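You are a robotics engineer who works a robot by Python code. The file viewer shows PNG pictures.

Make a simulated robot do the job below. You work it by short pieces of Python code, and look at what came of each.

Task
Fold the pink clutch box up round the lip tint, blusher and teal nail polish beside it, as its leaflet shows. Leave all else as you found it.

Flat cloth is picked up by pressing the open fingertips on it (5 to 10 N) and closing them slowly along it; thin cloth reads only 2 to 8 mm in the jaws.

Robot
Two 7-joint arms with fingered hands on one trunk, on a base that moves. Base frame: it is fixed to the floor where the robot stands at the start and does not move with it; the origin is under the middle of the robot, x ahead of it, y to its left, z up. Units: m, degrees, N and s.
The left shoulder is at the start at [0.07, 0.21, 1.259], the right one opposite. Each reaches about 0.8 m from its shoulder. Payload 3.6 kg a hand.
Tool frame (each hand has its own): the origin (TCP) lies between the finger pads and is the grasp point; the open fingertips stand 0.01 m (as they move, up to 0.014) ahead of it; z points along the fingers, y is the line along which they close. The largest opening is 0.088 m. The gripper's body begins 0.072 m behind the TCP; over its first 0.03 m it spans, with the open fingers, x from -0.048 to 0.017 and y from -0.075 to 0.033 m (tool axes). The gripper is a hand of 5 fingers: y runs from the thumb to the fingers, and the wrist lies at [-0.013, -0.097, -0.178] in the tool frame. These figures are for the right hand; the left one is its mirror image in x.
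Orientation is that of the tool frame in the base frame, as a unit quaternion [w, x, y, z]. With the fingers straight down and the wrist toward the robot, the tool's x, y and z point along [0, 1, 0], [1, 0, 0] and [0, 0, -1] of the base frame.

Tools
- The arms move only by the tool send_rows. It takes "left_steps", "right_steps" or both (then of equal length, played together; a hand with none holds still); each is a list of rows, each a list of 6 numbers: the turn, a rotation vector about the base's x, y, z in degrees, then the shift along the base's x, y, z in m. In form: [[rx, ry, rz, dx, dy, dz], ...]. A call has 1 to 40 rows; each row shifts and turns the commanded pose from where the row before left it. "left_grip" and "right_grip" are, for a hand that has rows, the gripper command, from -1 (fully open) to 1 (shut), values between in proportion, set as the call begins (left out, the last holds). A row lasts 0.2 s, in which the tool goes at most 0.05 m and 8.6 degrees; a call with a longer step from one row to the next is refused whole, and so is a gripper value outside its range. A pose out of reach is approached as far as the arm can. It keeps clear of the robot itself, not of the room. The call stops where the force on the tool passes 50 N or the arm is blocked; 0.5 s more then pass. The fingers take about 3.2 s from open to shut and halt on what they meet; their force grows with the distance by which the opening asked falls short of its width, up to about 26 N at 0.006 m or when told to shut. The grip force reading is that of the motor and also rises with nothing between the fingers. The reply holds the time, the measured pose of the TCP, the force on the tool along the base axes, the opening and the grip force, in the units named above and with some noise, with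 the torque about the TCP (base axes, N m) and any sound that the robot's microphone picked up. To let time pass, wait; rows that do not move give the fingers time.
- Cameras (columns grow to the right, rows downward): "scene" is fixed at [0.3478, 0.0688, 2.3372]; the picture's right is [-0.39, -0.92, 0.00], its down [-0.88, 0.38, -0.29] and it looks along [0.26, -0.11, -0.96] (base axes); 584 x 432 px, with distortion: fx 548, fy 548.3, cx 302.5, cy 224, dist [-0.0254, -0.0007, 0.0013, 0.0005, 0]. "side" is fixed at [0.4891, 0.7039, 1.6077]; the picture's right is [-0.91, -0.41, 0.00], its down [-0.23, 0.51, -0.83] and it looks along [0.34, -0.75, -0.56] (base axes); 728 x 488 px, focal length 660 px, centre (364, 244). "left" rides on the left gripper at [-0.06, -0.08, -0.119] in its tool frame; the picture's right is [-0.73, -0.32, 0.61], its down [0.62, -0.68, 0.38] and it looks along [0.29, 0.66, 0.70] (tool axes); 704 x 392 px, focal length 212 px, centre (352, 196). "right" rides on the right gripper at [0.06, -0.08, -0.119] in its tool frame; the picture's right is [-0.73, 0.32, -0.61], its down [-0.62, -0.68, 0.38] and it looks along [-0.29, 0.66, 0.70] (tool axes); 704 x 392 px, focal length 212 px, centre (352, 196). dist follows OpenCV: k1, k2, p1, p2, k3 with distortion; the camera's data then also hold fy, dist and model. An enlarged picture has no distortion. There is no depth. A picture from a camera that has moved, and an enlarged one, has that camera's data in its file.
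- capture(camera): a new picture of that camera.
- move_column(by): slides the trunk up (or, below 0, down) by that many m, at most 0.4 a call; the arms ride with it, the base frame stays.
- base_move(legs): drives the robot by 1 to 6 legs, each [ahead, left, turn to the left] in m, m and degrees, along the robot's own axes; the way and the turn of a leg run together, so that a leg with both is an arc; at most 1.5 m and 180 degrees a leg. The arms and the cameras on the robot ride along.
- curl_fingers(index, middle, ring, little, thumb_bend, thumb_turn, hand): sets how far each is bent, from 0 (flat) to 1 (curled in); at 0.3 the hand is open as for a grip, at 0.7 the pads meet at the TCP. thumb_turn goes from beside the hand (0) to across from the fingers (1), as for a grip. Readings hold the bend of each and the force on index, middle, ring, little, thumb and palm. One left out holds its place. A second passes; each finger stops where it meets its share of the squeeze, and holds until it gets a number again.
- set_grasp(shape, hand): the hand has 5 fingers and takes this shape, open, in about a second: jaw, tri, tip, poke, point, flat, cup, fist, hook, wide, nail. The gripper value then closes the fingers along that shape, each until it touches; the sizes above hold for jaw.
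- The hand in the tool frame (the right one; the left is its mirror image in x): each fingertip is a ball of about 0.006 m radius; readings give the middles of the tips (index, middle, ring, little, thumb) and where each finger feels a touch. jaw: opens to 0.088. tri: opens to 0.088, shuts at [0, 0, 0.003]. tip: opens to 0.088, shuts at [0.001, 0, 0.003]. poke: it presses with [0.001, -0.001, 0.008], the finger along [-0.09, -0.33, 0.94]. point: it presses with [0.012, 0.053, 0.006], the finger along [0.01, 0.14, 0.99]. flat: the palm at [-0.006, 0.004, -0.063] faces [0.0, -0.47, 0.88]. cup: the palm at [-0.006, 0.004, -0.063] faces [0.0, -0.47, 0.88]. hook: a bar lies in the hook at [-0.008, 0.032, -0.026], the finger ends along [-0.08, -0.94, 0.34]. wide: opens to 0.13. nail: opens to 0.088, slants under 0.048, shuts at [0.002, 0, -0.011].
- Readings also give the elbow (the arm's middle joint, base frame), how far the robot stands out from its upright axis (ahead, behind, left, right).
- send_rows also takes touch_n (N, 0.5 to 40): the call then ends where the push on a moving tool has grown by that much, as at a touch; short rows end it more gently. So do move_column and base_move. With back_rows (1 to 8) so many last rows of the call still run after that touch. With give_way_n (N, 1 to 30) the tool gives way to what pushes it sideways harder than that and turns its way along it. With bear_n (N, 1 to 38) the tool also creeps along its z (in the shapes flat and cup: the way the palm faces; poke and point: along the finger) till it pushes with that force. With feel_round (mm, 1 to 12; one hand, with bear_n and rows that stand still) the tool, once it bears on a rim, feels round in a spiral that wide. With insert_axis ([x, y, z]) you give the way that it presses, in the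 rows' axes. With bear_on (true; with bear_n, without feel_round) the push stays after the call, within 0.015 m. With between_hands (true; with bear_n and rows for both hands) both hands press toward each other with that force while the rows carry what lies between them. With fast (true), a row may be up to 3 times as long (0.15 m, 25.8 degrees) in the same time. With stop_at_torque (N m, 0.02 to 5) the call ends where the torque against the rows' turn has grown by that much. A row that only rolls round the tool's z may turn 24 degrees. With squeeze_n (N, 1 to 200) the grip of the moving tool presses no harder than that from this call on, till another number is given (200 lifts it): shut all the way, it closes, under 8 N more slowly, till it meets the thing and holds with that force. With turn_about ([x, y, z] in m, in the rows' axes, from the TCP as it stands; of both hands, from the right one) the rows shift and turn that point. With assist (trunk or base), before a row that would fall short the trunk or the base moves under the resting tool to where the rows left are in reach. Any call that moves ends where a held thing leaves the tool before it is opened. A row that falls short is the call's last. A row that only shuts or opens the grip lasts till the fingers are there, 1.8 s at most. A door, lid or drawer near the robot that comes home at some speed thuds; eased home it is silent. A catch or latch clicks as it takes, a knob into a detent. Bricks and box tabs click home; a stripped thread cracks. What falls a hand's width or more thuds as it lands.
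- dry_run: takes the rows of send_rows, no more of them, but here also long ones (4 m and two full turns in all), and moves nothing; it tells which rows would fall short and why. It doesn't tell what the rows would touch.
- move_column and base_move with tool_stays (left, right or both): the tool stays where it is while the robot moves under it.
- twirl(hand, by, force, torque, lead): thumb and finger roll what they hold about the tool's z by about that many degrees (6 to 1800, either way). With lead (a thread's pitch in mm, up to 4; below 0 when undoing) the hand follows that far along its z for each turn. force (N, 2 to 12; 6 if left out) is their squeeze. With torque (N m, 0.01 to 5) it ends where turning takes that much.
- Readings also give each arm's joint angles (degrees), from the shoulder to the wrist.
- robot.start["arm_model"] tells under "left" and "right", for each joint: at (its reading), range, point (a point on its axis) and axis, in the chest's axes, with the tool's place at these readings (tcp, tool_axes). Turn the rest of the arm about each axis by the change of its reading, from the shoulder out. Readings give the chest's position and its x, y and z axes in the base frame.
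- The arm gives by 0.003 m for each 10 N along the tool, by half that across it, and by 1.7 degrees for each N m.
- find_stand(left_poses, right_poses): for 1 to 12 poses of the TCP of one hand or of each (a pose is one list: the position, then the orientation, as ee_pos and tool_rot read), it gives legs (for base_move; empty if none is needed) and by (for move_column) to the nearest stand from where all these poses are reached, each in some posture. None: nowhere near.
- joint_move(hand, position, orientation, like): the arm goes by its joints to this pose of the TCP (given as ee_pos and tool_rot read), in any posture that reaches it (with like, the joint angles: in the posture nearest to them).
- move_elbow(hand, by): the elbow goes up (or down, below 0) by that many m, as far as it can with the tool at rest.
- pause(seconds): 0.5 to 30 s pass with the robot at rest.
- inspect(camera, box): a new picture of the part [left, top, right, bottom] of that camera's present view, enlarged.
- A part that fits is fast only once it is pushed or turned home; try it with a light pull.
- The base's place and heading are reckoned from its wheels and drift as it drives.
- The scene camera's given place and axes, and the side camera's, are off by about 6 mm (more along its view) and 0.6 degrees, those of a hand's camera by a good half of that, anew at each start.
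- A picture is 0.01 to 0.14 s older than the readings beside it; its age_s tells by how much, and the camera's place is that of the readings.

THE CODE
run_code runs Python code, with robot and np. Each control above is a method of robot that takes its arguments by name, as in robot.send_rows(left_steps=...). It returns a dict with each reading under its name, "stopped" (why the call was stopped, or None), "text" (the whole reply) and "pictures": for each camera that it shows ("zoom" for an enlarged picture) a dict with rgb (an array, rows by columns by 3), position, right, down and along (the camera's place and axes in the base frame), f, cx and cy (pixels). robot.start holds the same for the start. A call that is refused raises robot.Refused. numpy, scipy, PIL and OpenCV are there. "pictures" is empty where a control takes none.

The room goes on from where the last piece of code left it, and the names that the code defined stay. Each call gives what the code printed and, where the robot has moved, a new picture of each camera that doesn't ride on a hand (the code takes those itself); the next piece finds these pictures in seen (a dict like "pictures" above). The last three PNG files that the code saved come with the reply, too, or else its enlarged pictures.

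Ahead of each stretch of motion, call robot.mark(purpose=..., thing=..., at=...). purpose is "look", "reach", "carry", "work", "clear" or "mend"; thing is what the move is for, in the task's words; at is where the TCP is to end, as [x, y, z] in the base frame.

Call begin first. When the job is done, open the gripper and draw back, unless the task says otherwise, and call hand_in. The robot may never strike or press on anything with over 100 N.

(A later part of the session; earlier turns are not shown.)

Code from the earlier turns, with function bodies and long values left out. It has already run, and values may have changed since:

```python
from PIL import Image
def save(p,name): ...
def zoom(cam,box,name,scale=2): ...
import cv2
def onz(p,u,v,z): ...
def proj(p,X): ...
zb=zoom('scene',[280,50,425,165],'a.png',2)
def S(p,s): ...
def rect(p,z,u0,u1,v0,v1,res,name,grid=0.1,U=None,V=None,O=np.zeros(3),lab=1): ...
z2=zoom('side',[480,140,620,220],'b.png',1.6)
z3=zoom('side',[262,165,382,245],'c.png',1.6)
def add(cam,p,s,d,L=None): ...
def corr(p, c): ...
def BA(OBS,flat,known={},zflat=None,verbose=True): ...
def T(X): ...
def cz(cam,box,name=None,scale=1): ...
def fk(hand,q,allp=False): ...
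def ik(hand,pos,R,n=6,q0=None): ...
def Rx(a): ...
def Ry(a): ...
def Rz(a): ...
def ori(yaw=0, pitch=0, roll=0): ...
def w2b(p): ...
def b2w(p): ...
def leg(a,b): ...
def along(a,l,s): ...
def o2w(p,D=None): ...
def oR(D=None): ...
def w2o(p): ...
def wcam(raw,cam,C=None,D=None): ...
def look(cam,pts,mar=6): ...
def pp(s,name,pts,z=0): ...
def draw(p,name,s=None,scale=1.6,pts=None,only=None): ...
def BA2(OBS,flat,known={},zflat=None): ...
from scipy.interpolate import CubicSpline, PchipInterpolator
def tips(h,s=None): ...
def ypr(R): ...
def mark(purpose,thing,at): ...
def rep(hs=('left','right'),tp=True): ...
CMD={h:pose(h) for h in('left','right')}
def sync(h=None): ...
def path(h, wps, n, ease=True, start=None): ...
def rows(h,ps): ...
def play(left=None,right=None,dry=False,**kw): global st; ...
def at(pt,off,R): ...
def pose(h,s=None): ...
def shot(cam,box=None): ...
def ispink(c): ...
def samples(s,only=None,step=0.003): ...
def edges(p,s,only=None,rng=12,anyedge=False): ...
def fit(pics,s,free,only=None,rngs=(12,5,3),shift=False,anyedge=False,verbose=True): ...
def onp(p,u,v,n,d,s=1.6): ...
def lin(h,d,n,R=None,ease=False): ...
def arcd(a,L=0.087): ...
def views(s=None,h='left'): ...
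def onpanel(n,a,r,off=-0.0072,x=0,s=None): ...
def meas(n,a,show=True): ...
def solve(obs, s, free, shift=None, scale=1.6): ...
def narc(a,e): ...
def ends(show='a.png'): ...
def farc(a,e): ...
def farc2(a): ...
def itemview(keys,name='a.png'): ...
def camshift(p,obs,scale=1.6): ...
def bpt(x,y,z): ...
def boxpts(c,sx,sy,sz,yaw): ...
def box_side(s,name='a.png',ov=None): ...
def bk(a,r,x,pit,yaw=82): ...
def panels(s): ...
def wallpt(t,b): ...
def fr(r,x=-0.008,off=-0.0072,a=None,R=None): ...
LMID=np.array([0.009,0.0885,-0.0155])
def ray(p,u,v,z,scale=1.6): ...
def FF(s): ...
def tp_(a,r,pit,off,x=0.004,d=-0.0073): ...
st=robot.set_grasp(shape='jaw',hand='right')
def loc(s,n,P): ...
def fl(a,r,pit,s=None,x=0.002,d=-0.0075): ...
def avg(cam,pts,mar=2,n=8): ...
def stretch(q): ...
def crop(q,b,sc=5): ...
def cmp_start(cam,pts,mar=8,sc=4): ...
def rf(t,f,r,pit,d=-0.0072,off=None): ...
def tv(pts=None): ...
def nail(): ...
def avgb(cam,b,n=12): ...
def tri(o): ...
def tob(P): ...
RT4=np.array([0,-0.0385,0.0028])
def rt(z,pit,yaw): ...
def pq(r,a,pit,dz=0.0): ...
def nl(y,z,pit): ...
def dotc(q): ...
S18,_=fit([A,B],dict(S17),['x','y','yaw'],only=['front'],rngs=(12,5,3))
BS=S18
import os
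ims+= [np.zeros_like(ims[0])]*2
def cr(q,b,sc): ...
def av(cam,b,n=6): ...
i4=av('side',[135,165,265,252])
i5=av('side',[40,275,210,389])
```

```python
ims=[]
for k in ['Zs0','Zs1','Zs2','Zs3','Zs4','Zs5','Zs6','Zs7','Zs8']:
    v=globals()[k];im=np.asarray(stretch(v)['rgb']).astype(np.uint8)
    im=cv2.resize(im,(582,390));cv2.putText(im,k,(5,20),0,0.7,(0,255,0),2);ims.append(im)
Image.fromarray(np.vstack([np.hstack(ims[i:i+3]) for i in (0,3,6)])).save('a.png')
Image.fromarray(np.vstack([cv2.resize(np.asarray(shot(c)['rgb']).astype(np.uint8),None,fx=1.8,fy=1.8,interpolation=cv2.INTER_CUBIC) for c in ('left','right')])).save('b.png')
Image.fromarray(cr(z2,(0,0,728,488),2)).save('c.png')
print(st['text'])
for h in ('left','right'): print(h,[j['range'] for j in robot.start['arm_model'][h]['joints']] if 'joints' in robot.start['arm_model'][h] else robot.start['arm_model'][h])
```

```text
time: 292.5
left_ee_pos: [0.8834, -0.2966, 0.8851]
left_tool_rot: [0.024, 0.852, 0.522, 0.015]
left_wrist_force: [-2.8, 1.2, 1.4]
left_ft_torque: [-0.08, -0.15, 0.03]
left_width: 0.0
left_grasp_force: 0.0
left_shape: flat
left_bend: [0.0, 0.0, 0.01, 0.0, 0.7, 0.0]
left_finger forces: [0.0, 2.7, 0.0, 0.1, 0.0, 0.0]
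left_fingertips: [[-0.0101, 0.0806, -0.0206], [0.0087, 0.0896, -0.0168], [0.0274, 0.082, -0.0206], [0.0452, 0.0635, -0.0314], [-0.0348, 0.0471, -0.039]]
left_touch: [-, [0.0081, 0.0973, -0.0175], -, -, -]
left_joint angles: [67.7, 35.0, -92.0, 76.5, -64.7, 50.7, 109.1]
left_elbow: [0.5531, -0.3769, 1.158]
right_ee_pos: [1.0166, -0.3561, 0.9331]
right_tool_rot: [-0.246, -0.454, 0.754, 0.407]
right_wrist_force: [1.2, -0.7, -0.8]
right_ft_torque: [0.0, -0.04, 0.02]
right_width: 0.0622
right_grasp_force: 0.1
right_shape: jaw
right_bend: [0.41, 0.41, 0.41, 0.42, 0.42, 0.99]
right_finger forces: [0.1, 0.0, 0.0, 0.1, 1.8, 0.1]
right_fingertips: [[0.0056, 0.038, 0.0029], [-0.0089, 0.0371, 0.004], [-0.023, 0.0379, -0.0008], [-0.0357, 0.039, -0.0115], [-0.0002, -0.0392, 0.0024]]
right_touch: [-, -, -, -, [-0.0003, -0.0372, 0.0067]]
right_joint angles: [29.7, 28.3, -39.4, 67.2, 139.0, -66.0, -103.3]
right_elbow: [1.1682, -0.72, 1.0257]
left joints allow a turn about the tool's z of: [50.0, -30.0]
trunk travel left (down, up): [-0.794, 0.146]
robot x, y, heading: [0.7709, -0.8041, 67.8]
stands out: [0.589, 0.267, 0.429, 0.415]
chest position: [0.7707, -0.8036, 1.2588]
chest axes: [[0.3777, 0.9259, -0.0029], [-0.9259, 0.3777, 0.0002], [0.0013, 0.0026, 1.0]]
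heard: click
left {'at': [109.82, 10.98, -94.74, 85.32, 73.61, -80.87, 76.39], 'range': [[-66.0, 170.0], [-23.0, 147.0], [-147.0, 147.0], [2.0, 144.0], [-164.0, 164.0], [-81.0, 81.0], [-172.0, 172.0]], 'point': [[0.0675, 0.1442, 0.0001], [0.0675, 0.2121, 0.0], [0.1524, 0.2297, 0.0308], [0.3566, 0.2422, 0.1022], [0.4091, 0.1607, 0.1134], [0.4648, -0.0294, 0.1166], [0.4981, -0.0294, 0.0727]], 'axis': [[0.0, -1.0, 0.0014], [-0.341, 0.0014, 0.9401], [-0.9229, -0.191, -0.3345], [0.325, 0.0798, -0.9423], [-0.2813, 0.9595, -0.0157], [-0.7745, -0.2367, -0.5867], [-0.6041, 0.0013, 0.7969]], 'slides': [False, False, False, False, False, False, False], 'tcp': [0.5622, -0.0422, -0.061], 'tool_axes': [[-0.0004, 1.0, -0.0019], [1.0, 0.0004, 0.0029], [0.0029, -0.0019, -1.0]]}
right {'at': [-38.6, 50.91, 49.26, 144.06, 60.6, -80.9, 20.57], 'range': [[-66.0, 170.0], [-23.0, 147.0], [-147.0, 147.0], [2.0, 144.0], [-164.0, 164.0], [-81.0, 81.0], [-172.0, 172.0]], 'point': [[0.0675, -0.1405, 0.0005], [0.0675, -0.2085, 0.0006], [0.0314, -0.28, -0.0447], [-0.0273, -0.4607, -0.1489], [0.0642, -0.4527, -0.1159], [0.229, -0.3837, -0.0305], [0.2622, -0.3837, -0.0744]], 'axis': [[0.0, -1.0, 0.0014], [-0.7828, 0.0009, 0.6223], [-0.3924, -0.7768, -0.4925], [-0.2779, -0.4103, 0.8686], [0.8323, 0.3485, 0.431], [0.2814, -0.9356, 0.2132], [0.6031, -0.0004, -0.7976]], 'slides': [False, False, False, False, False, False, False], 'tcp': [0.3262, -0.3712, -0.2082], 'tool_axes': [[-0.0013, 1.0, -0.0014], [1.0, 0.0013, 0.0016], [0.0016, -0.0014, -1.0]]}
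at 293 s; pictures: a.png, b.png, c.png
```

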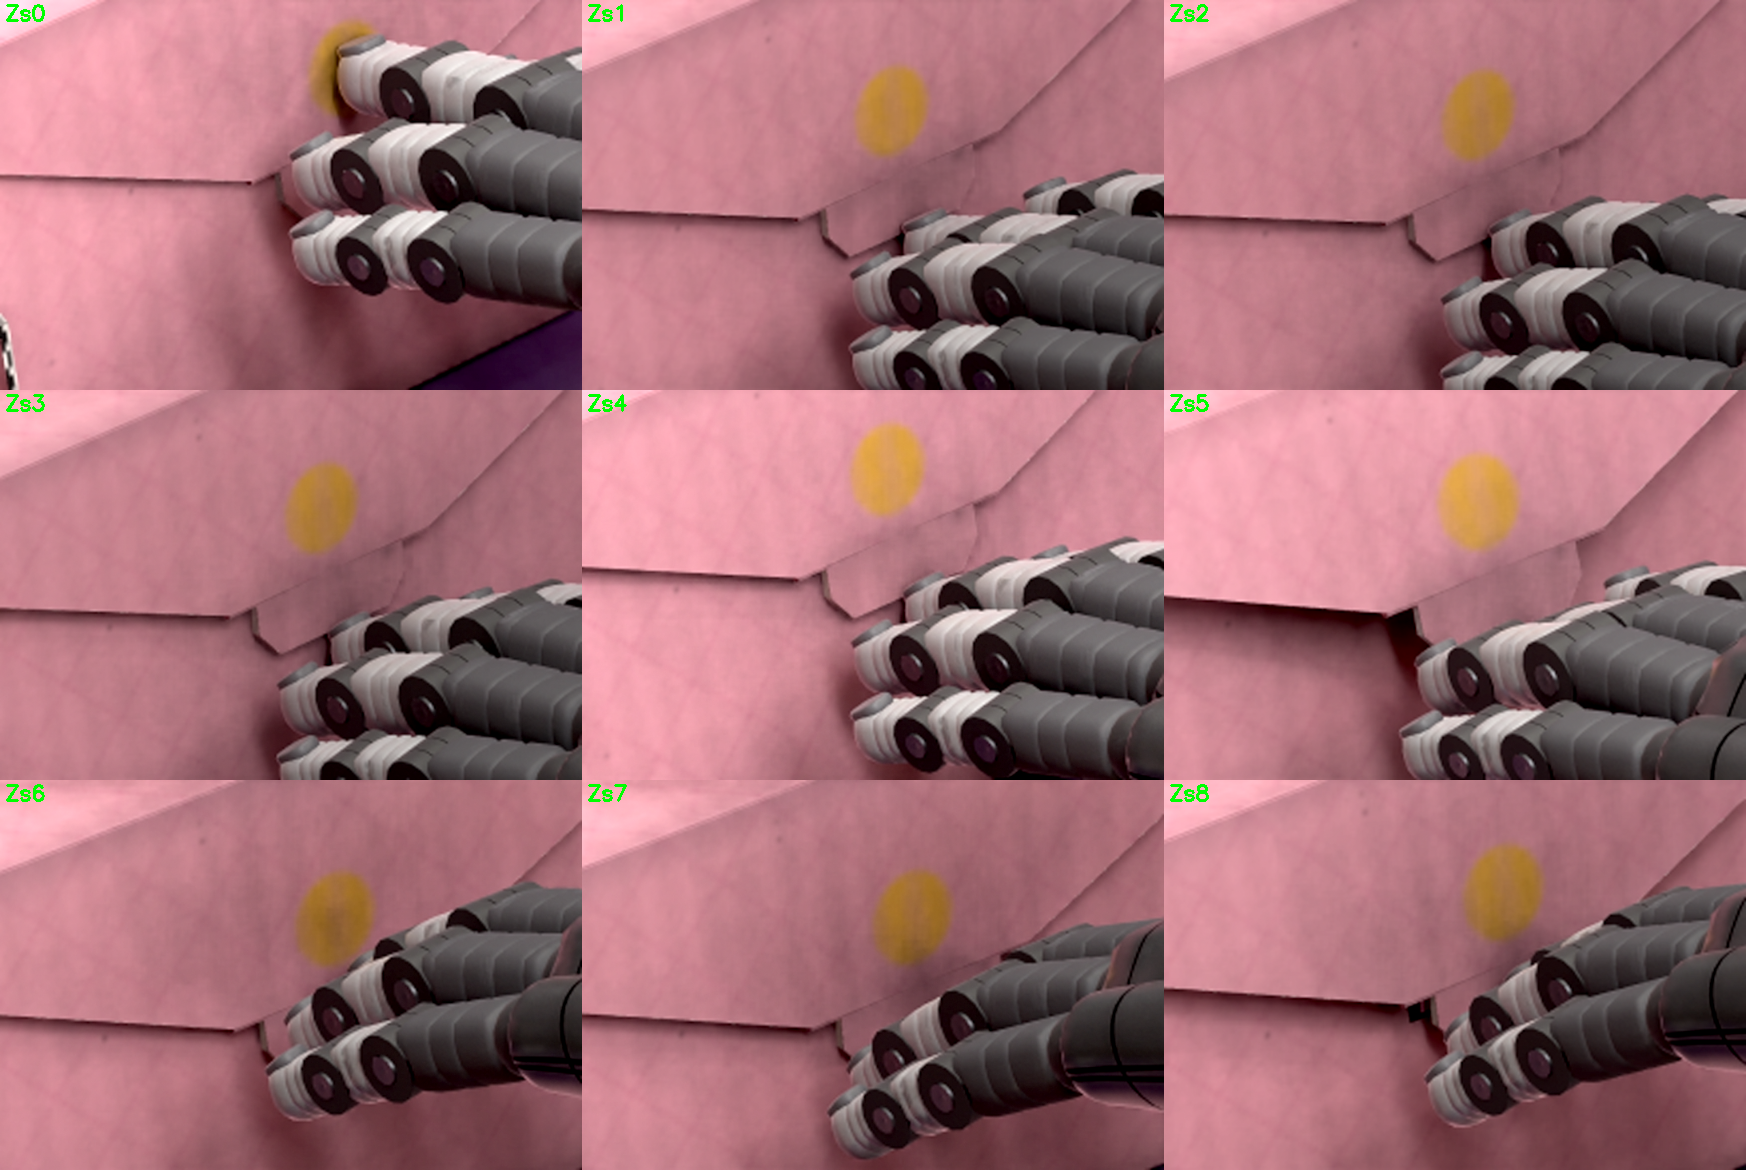

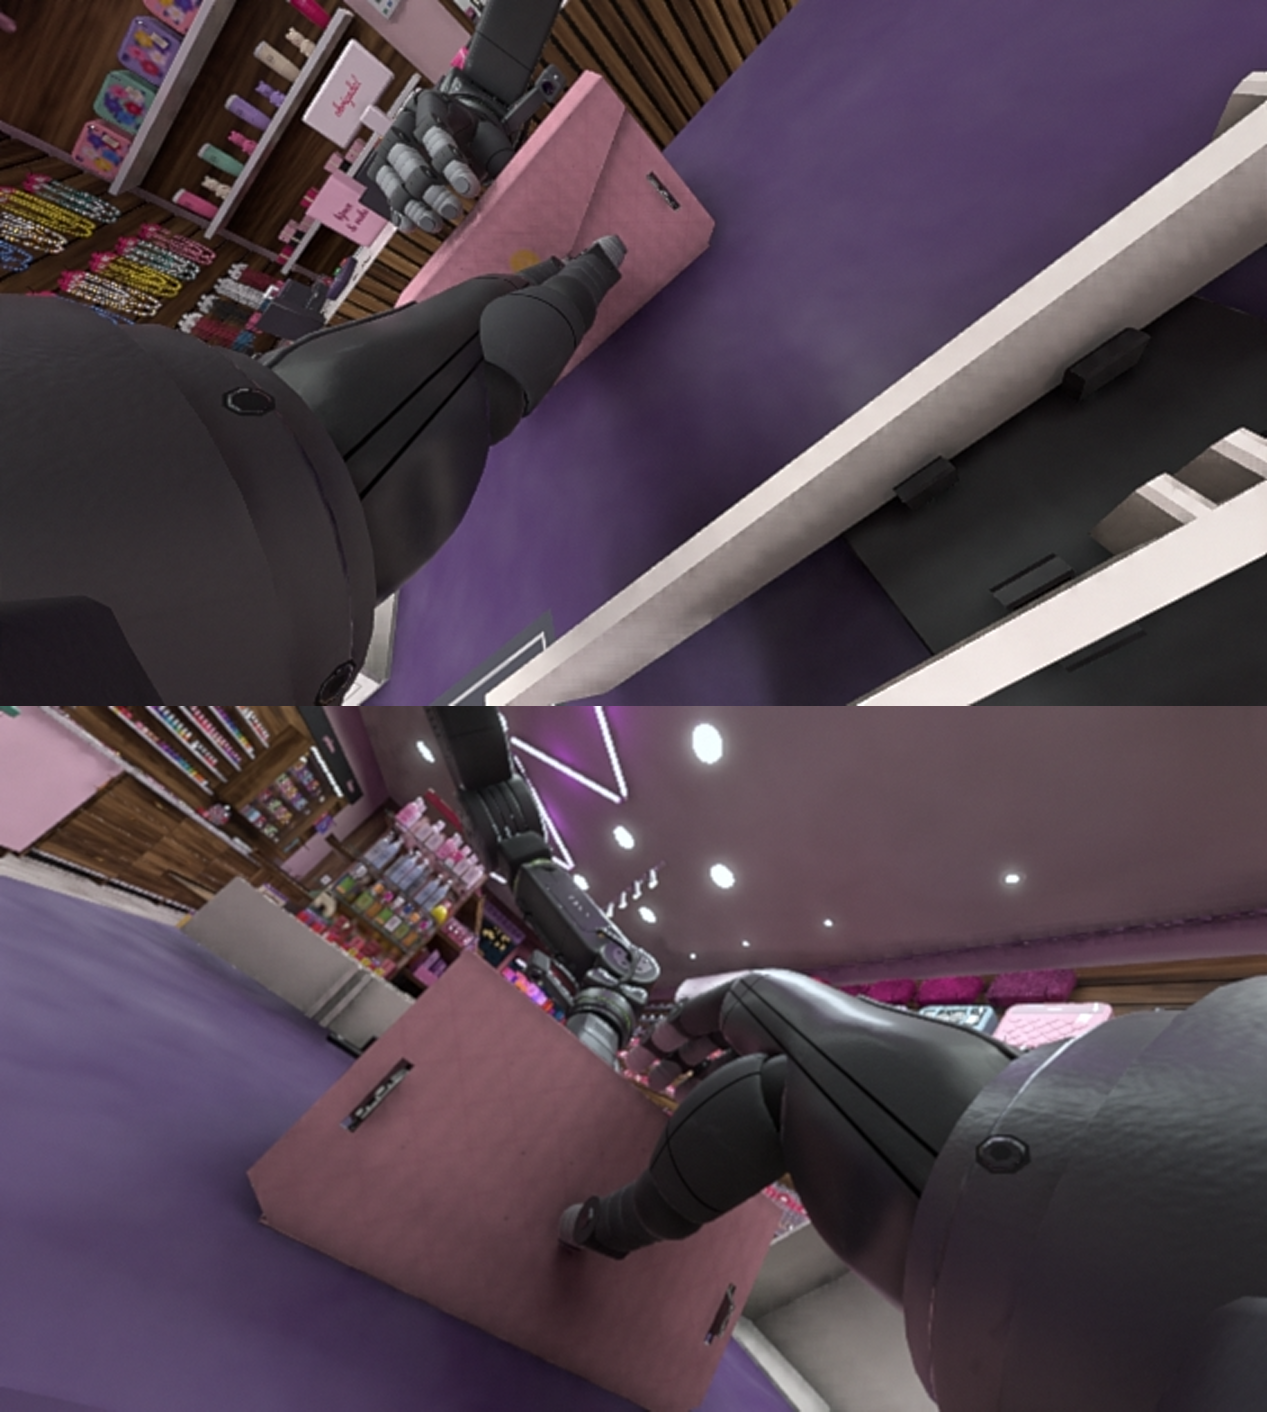

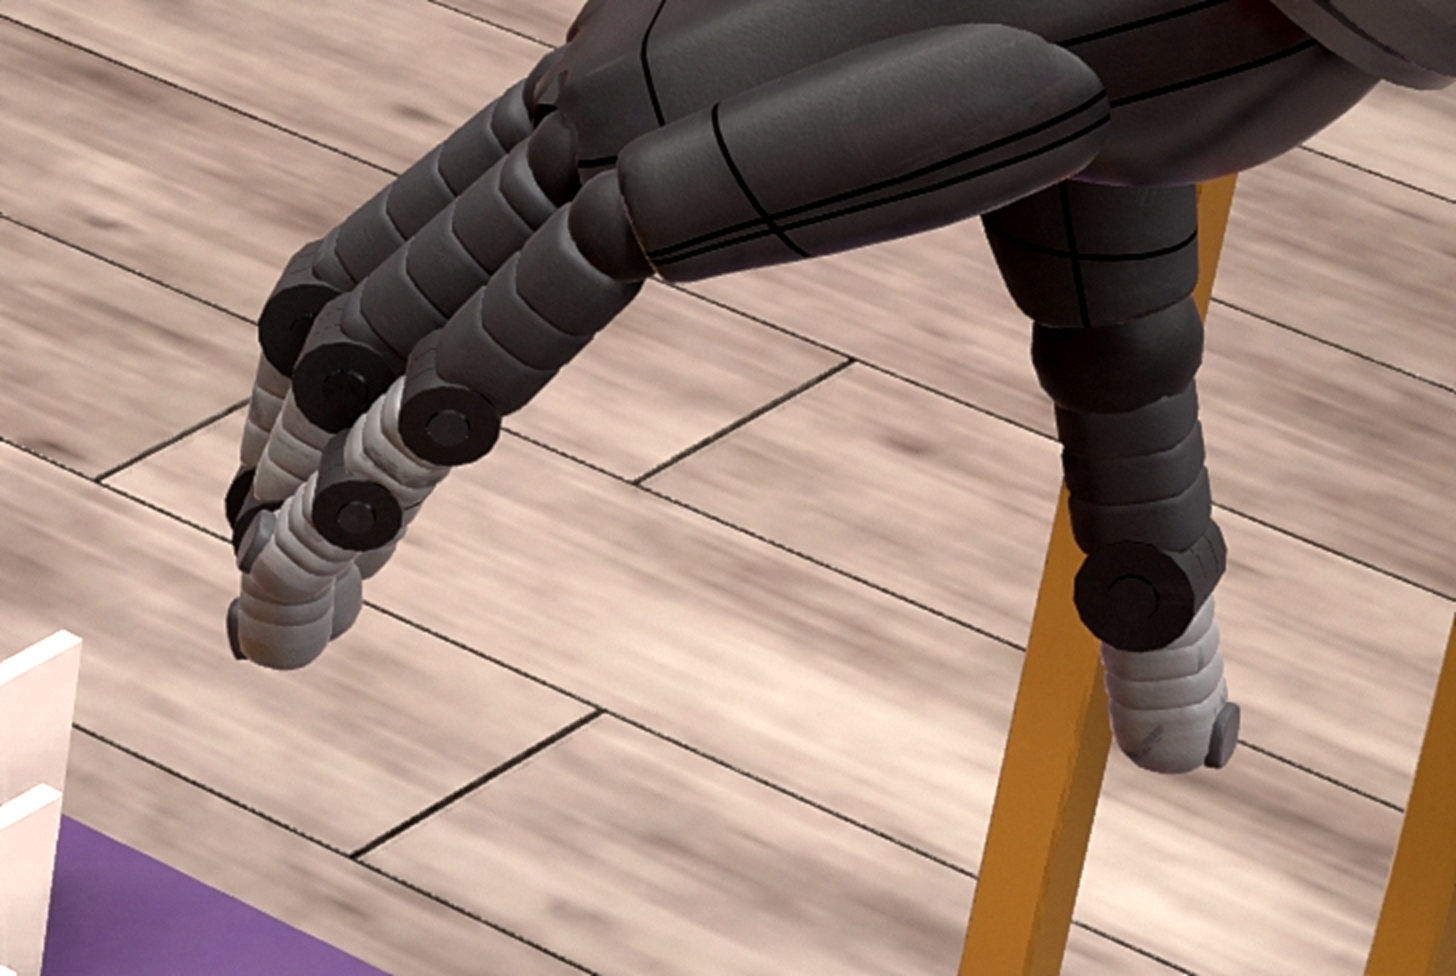

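```python
def bl(y,z,pit,x=-0.009): return at(bpt(x,y,z),LMID,ori(-95.5,pit,0))
def ez_(n):
    s=np.linspace(0,1,n+1)[1:];return 0.5*s+0.5*(3*s**2-2*s**3)
def seq(f,wps,n):
    wps=np.array(wps,float);t=np.linspace(0,1,len(wps));return [f(*v) for v in PchipInterpolator(t,wps)(np.clip(ez_(n),0,1))]
def rb():
    print('t',st['time'],'stopped',st['stopped'],'heard',st.get('heard'))
    for h in('left','right'):
        p,R=pose(h);print(h,'ypr',ypr(R),'F',np.round((oR()@st[h+'_wrist_force'])@Rz(BS['yaw']),1),'ff',st[h+'_finger forces'],'bend',st[h+'_bend'])
        print('  tips',np.round(np.array([tob(t) for t in tips(h)])*1000,1).tolist())
        print('  touch',[None if t is None else np.round(tob(p+R@np.array(t))*1000,1).tolist() for t in st[h+'_touch']])
b0=tob(CMD['left'][0]+CMD['left'][1]@LMID);t0=tob(CMD['right'][0]+CMD['right'][1]@RT4);print(b0,t0,ypr(CMD['right'][1]))
Lp=seq(bl,[(b0[1],b0[2],3,b0[0]),(0.042,0.037,-4,-0.005),(0.043,0.0295,-12,-0.009)],8)
def rr(y,z,pit): return at(bpt(t0[0],y,z),RT4,ori(83.8,pit,0))
Rp=seq(rr,[(t0[1],t0[2],57),(-0.0352,0.042,49.5),(-0.0352,0.042,47)],8)
play(left=Lp,right=Rp,dry=True)
mark('reach','tongue of the clutch box flap',Lp[-1][0])
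play(left=Lp,right=Rp);rb();Zs,Zc=tv([])
```

```text
[-0.0013  0.0394  0.0423] [ 0.0003 -0.033   0.0406] [83.7 57.   0. ]
every row is in reach
left fingertips at the last pose, as now bent (base frame): [[0.945, -0.349, 0.898], [0.961, -0.335, 0.892], [0.963, -0.316, 0.897], [0.956, -0.292, 0.91], [0.908, -0.356, 0.922]]
right fingertips at the last pose, as now bent (base frame): [[0.986, -0.346, 0.958], [0.992, -0.333, 0.957], [1.001, -0.322, 0.96], [1.014, -0.314, 0.969], [1.036, -0.366, 0.902]]
t 294.8 stopped None heard None
left ypr [-95.2 -11.8   0. ] F [-0.3 -0.1 -0.5] ff [0.1, 0.1, 0.0, 0.1, 0.1, 0.1] bend [0.0, 0.01, 0.01, 0.0, 0.7, 0.0]
  tips [[-28.4, 50.2, 37.1], [-9.9, 46.3, 28.7], [9.1, 49.1, 36.8], [26.8, 65.1, 51.1], [-53.3, 79.0, 61.9]]
Traceback (most recent call last):
  File "code142", line 18, in <module>
    play(left=Lp,right=Rp);rb();Zs,Zc=tv([])
                           ~~^^
  File "code142", line 11, in rb
    print('  touch',[None if t is None else np.round(tob(p+R@np.array(t))*1000,1).tolist() for t in st[h+'_touch']])
                                                                                                    ~~^^^^^^^^^^^^
KeyError: 'left_touch'
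at 295 s; pictures: scene, side
```

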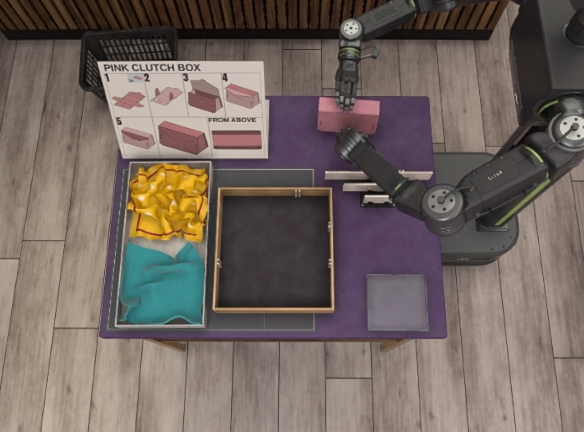

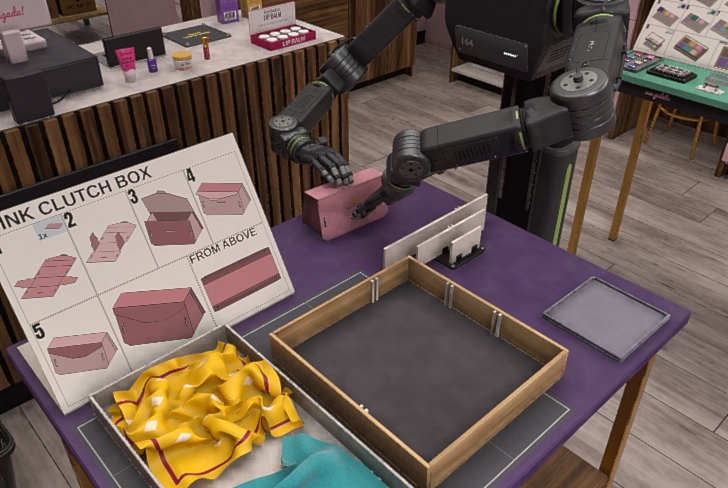

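```python
def rb():
    print('t',st['time'],'stopped',st['stopped'],'heard',st.get('heard'))
    for h in('left','right'):
        p,R=pose(h);print(h,'ypr',ypr(R),'F',np.round((oR()@st[h+'_wrist_force'])@Rz(BS['yaw']),1),'ff',st[h+'_finger forces'],'bend',st[h+'_bend'],'err',np.round((p-CMD[h][0])@Rz(BS['yaw'])*1000,1))
        print('  tips',np.round(np.array([tob(t) for t in tips(h)])*1000,1).tolist())
        print('  tool',np.round(np.array(st[h+'_fingertips'])*1000,1).tolist())
        print('  touch',[None if t is None else np.round(tob(p+R@np.array(t))*1000,1).tolist() for t in st.get(h+'_touch',[])])
rb();Zs,Zc=tv([])
```

```text
t 294.8 stopped None heard None
left ypr [-95.2 -11.8   0. ] F [-0.3 -0.1 -0.5] ff [0.1, 0.1, 0.0, 0.1, 0.1, 0.1] bend [0.0, 0.01, 0.01, 0.0, 0.7, 0.0] err [-0.7  0.6  0.7]
  tips [[-28.4, 50.2, 37.1], [-9.9, 46.3, 28.7], [9.1, 49.1, 36.8], [26.8, 65.1, 51.1], [-53.3, 79.0, 61.9]]
  tool [[-10.1, 80.6, -20.6], [8.3, 86.3, -13.3], [27.4, 82.0, -20.6], [45.2, 63.5, -31.4], [-34.8, 47.1, -39.0]]
  touch []
right ypr [84.  47.2 -0.2] F [-0.1  0.   2.3] ff [1.2, 0.9, 0.1, 0.0, 0.0, 0.0] bend [0.4, 0.4, 0.41, 0.42, 0.41, 0.99] err [1.8 0.3 1.1]
  tips [[-2.4, 18.3, 99.2], [11.6, 17.7, 98.8], [25.4, 14.4, 101.5], [38.1, 7.2, 109.6], [2.7, -35.1, 42.8]]
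  tool [[4.9, 38.8, 3.5], [-9.2, 38.1, 3.4], [-23.0, 37.9, -0.8], [-35.7, 39.0, -11.5], [-0.4, -38.9, 2.7]]
  touch [[-2.3, 18.3, 94.0], [12.1, 18.8, 94.2], None, None, None]
at 295 s; pictures: a.png, b.png, c.png
```

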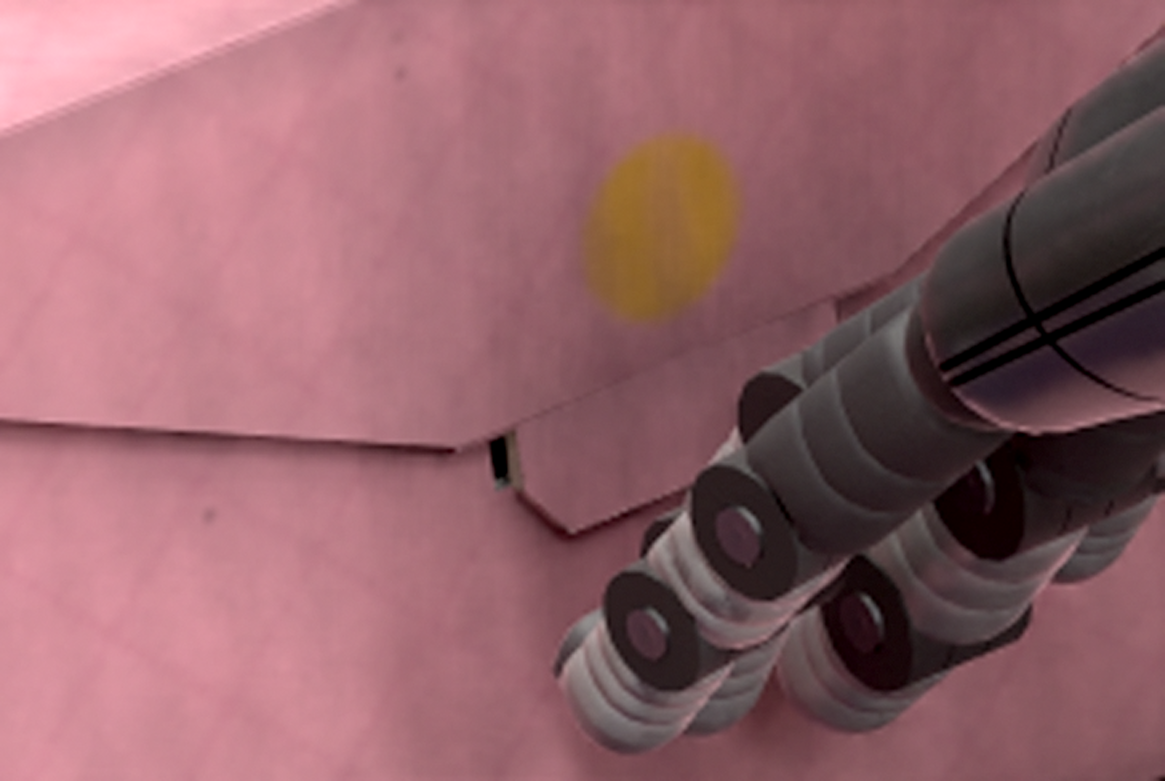

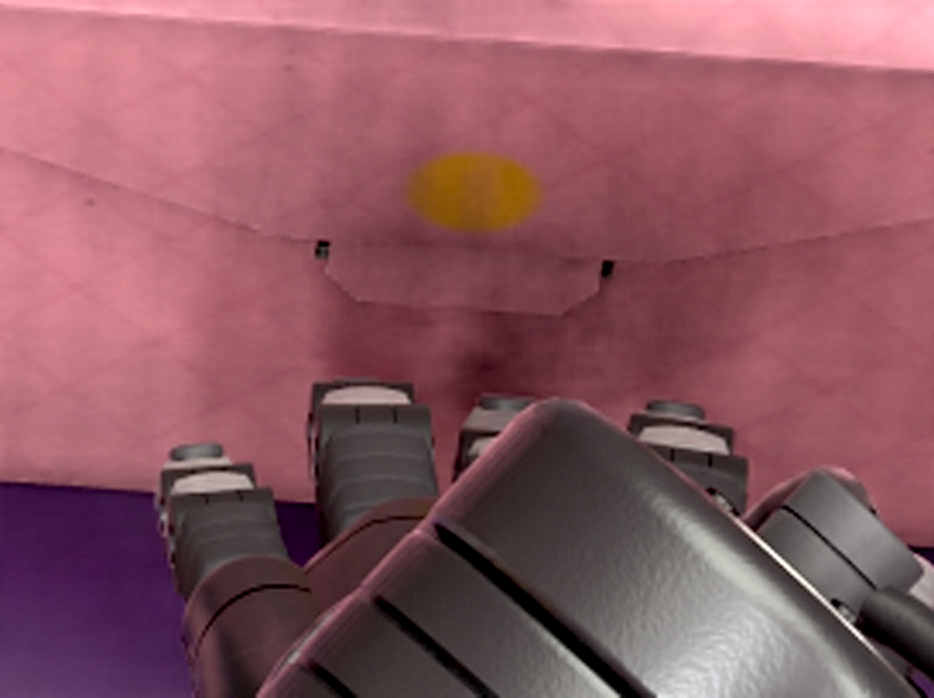

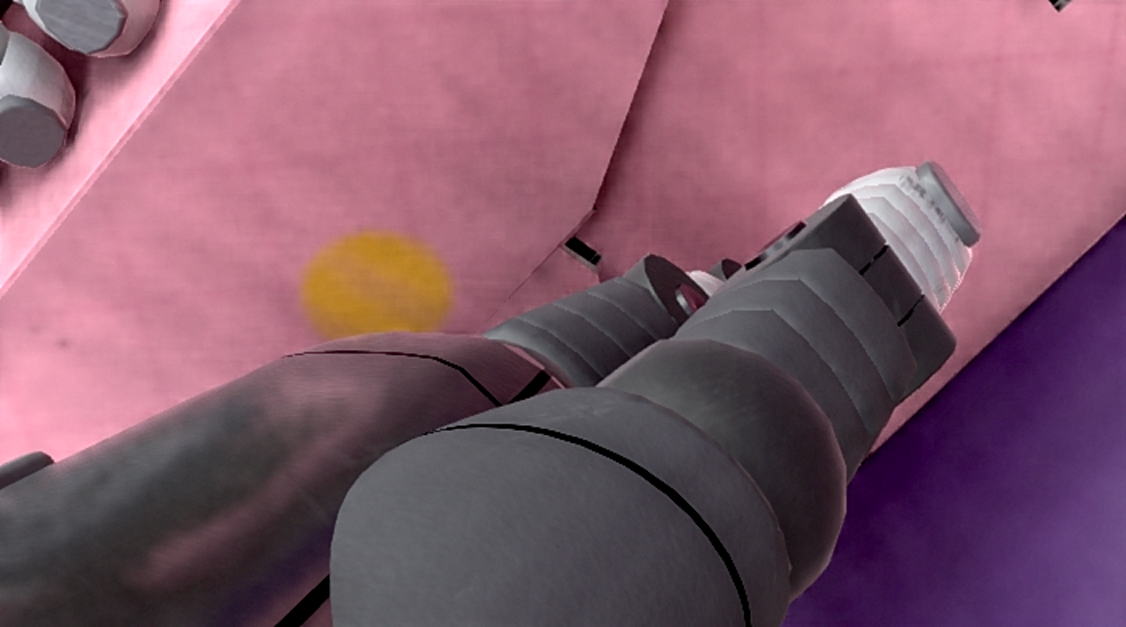

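```python
A,B=views(BS)
S19,_=fit([A,B],dict(S18,y=S18['y']+0.002),['x','y','yaw'],only=['front'])
S19b,_=fit([A,B],dict(S19,top=76,flap=83),['top','flap'],only=['top','flap','tongue'])
draw(A,'a.png',S19b);draw(B,'b.png',S19b)
BS=S19
for nm,(u1,v1),(u2,v2) in [('tipfar',(573,531),(358,301)),('rootfar',(512,432),(329,241)),('rootnear',(833,298),(601,260)),('slot low far',(497,486),(316,258))]:
    print(nm,np.round(tob(tri([(Zs,(u1+.5)/1.6-.5,(v1+.5)/1.6-.5),(Zc,(u2+.5)/1.6-.5,(v2+.5)/1.6-.5)]))*1000,1))
rb()
```

```text
n [32, 86] med 0.57 {'x': 0.0149, 'y': -0.0051, 'yaw': -5.6125} shift []
n [30, 38] med 0.51 {'top': 74.7112, 'flap': 78.5372} shift []
tipfar [29.9 31.2 66.4]
rootfar [32.4 29.7 72.3]
rootnear [12.7 29.8 72.8]
slot low far [33.2 29.6 69.4]
t 294.8 stopped None heard None
left ypr [-95.2 -11.8   0. ] F [-0.3 -0.1 -0.5] ff [0.1, 0.1, 0.0, 0.1, 0.1, 0.1] bend [0.0, 0.01, 0.01, 0.0, 0.7, 0.0] err [-0.7  0.6  0.7]
  tips [[-28.0, 48.1, 37.1], [-9.5, 44.2, 28.7], [9.5, 47.0, 36.8], [27.2, 63.0, 51.1], [-52.9, 77.0, 61.9]]
  tool [[-10.1, 80.6, -20.6], [8.3, 86.3, -13.3], [27.4, 82.0, -20.6], [45.2, 63.5, -31.4], [-34.8, 47.1, -39.0]]
  touch []
right ypr [84.  47.2 -0.2] F [-0.1  0.   2.3] ff [1.2, 0.9, 0.1, 0.0, 0.0, 0.0] bend [0.4, 0.4, 0.41, 0.42, 0.41, 0.99] err [1.8 0.3 1.1]
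  tips [[-2.0, 16.2, 99.2], [12.1, 15.6, 98.8], [25.8, 12.3, 101.5], [38.5, 5.1, 109.6], [3.1, -37.2, 42.8]]
  tool [[4.9, 38.8, 3.5], [-9.2, 38.1, 3.4], [-23.0, 37.9, -0.8], [-35.7, 39.0, -11.5], [-0.4, -38.9, 2.7]]
  touch [[-1.9, 16.2, 94.0], [12.5, 16.7, 94.2], None, None, None]
at 295 s; pictures: a.png, b.png
```

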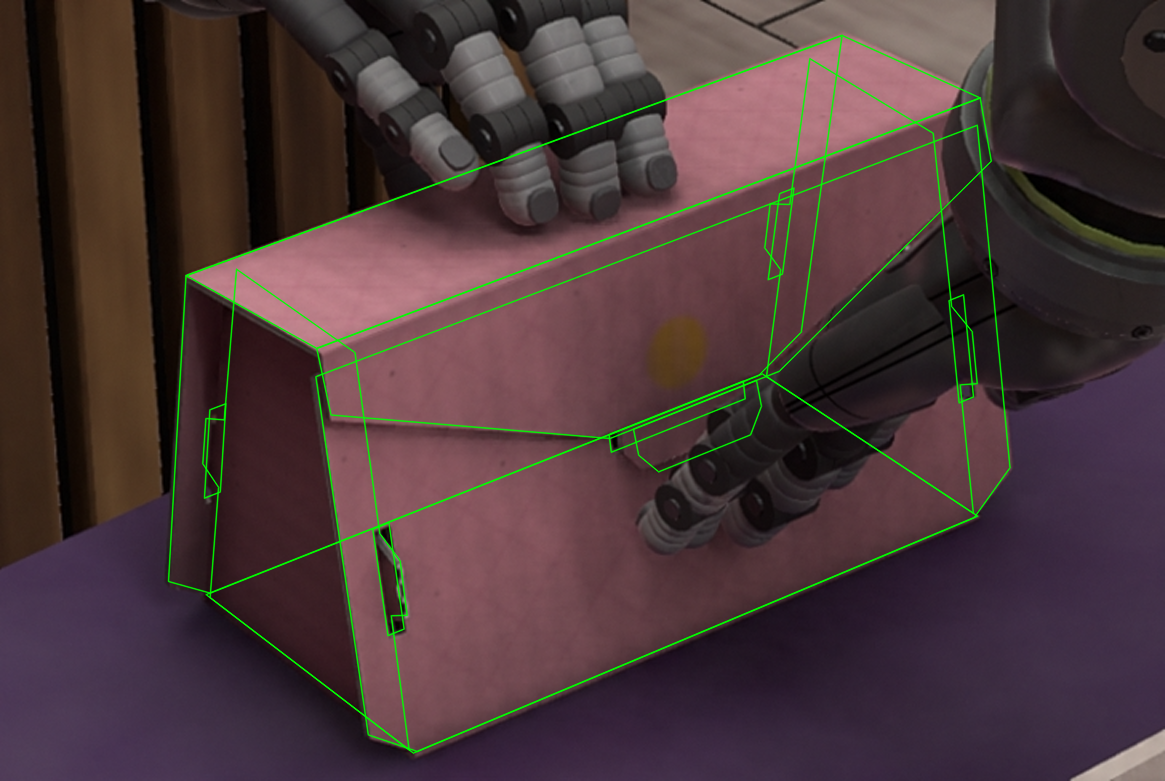

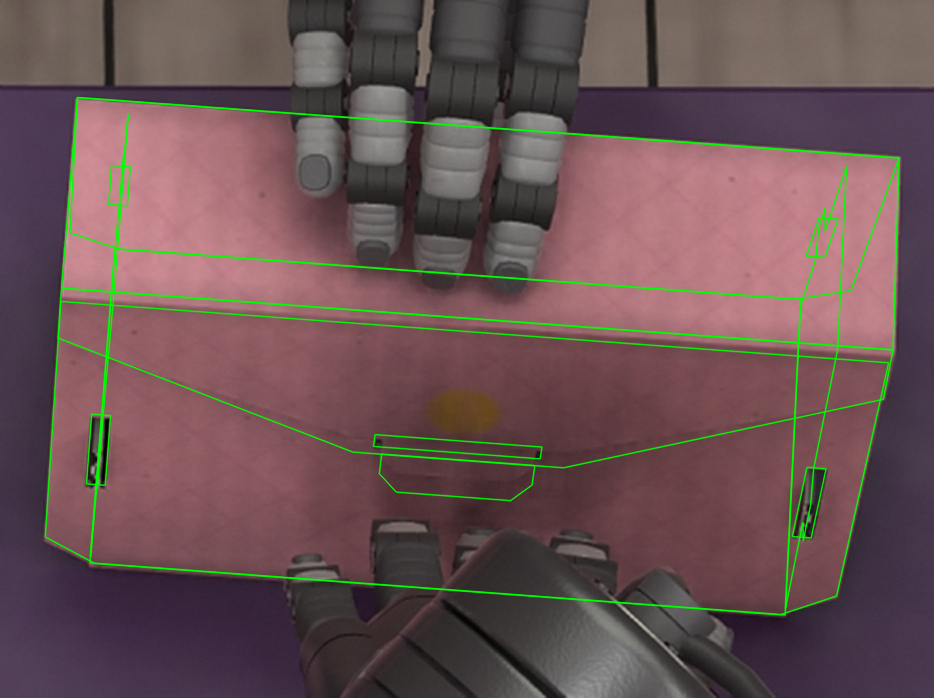

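```python
for nm,(u1,v1),(u2,v2) in [('tipfar',(573,531),(358,301)),('rootfar',(512,432),(329,241)),('rootnear',(833,298),(601,260)),('slot low far',(497,486),(316,258))]:
    print(nm,np.round(tob(tri([(Zs,u1,v1),(Zc,u2,v2)]))*1000,1))
Q1=avg('side',[bpt(0.1,0.024,0.092),bpt(0.1,0.024,0.075),bpt(0.08,0.0,0.095)],n=10)
Q2=avg('left',[bpt(-0.1,0.024,0.092),bpt(-0.1,0.024,0.08),bpt(-0.07,0.01,0.095)],n=10)
Q3=avg('left',[bpt(0,0.024,0.097),bpt(0,0.024,0.085),bpt(-0.02,0.024,0.092)],n=10)
draw(stretch(Q1),'a.png');draw(stretch(Q2),'b.png');draw(stretch(Q3),'c.png')
```

```text
tipfar [11.7 33.2 42.6]
rootfar [15.9 30.7 52.3]
rootnear [-16.1  31.1  53.2]
slot low far [17.2 30.5 47.6]
at 295 s; pictures: a.png, b.png, c.png
```

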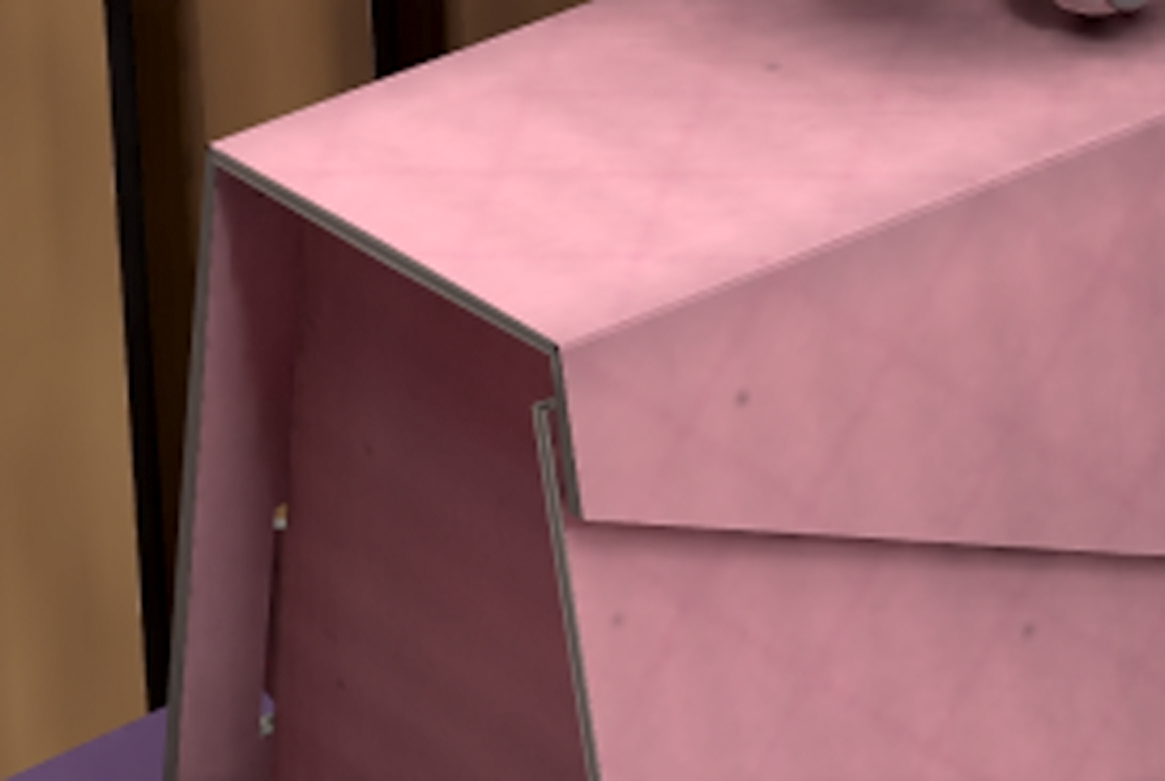

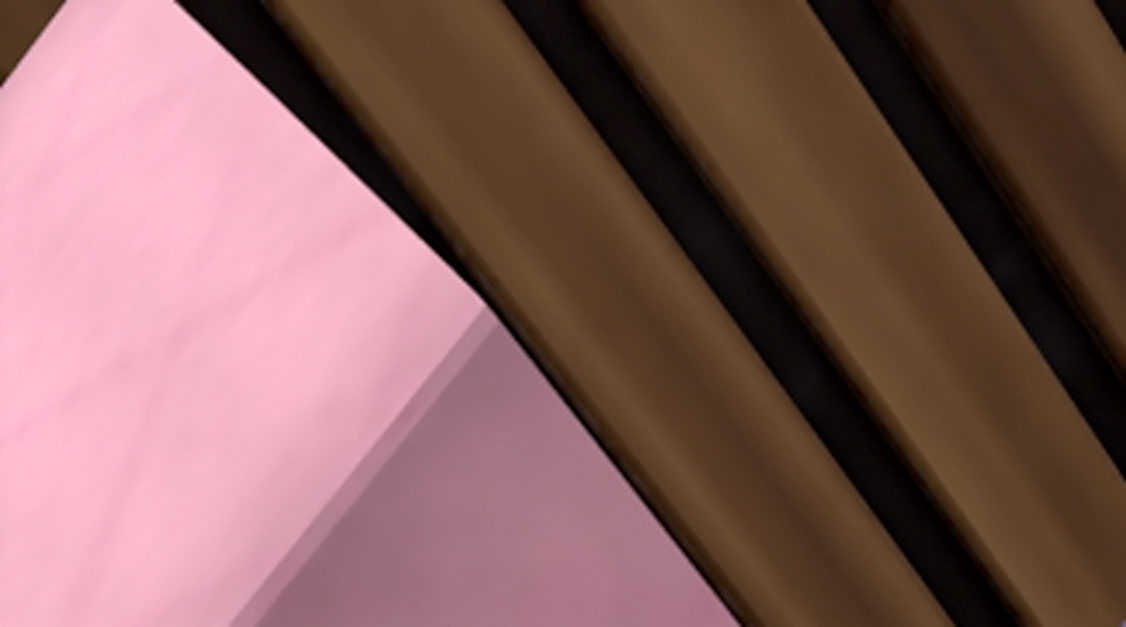

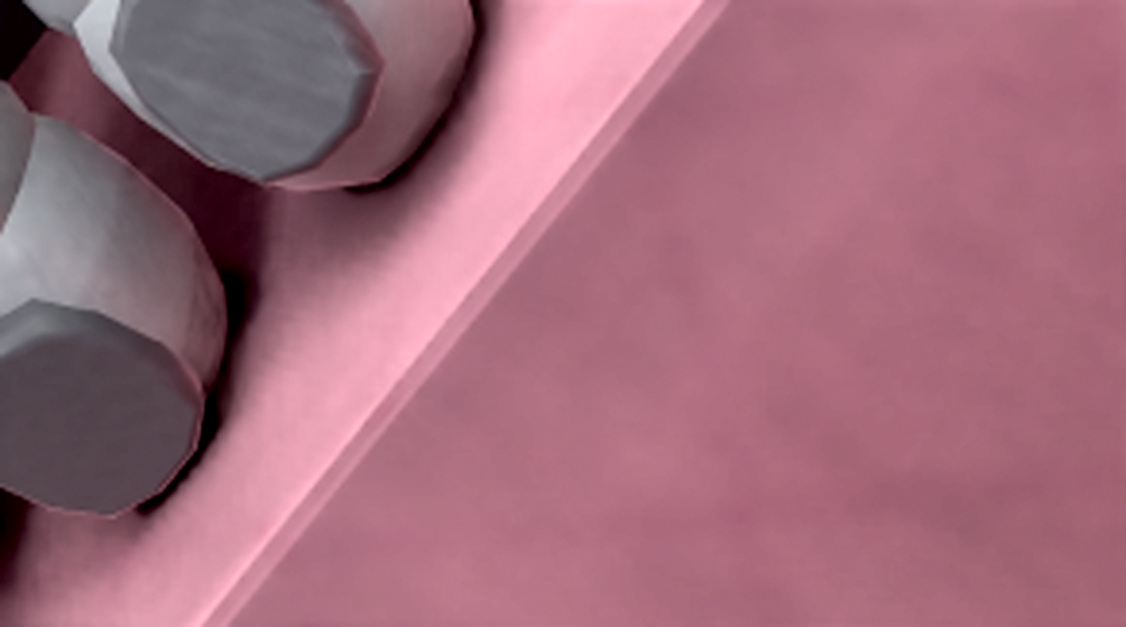

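```python
LC=np.array([0.018,0.0795,-0.0296])
def cl(y,z,pit,x=0.0): return at(bpt(x,y,z),LC,ori(-95.5,pit,0))
def cur():
    c=tob(CMD['left'][0]+CMD['left'][1]@LC);t=tob(CMD['right'][0]+CMD['right'][1]@RT4)
    return (c[1],c[2],ypr(CMD['left'][1])[1]),(t[1],t[2],ypr(CMD['right'][1])[1])
c0,r0=cur();print(c0,r0)
Lp=seq(cl,[c0,(0.0472,0.0422,-8)],4);Lp+=[Lp[-1]]*4
Rp=seq(rr,[r0,(-0.0366,0.035,47)],7);Rp+=[Rp[-1]]
mark('work','tongue of the clutch box flap',Lp[-1][0])
play(left=Lp,right=Rp);rb();Zs,Zc=tv([])
```

```text
(np.float64(0.04681324545501384), np.float64(0.04516308638770648), np.float64(-12.0)) (np.float64(-0.037278292770367844), np.float64(0.042), np.float64(47.0))
t 296.9 stopped None heard None
left ypr [-95.4  -7.9   0.3] F [-0.6  0.1  0.1] ff [0.0, 0.1, 0.0, 0.0, 0.0, 0.0] bend [0.0, 0.01, 0.01, 0.0, 0.7, 0.0] err [ 0.4 -0.3  0.8]
  tips [[-27.6, 47.1, 34.0], [-9.1, 42.5, 26.1], [9.9, 45.8, 34.0], [27.6, 62.7, 47.3], [-52.5, 77.6, 56.7]]
  tool [[-10.1, 80.6, -20.6], [8.3, 86.3, -13.3], [27.4, 82.0, -20.6], [45.2, 63.5, -31.4], [-34.8, 47.1, -39.0]]
  touch []
right ypr [84.  47.7 -0.2] F [0.1 0.  8.1] ff [4.1, 4.2, 0.1, 0.0, 0.0, 0.0] bend [0.4, 0.4, 0.41, 0.42, 0.41, 0.99] err [ 0.4 -1.   4.2]
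  tips [[-3.4, 14.8, 95.8], [10.6, 14.8, 95.9], [24.0, 11.4, 97.9], [36.6, 4.1, 105.9], [1.3, -37.5, 38.6]]
  tool [[4.4, 38.6, 2.9], [-9.6, 38.7, 3.0], [-23.0, 37.9, -0.8], [-35.7, 39.0, -11.5], [-0.4, -38.9, 2.7]]
  touch [[-3.7, 15.1, 91.5], [9.8, 16.1, 90.7], None, None, None]
at 297 s; pictures: scene, side, a.png, b.png, c.png
```

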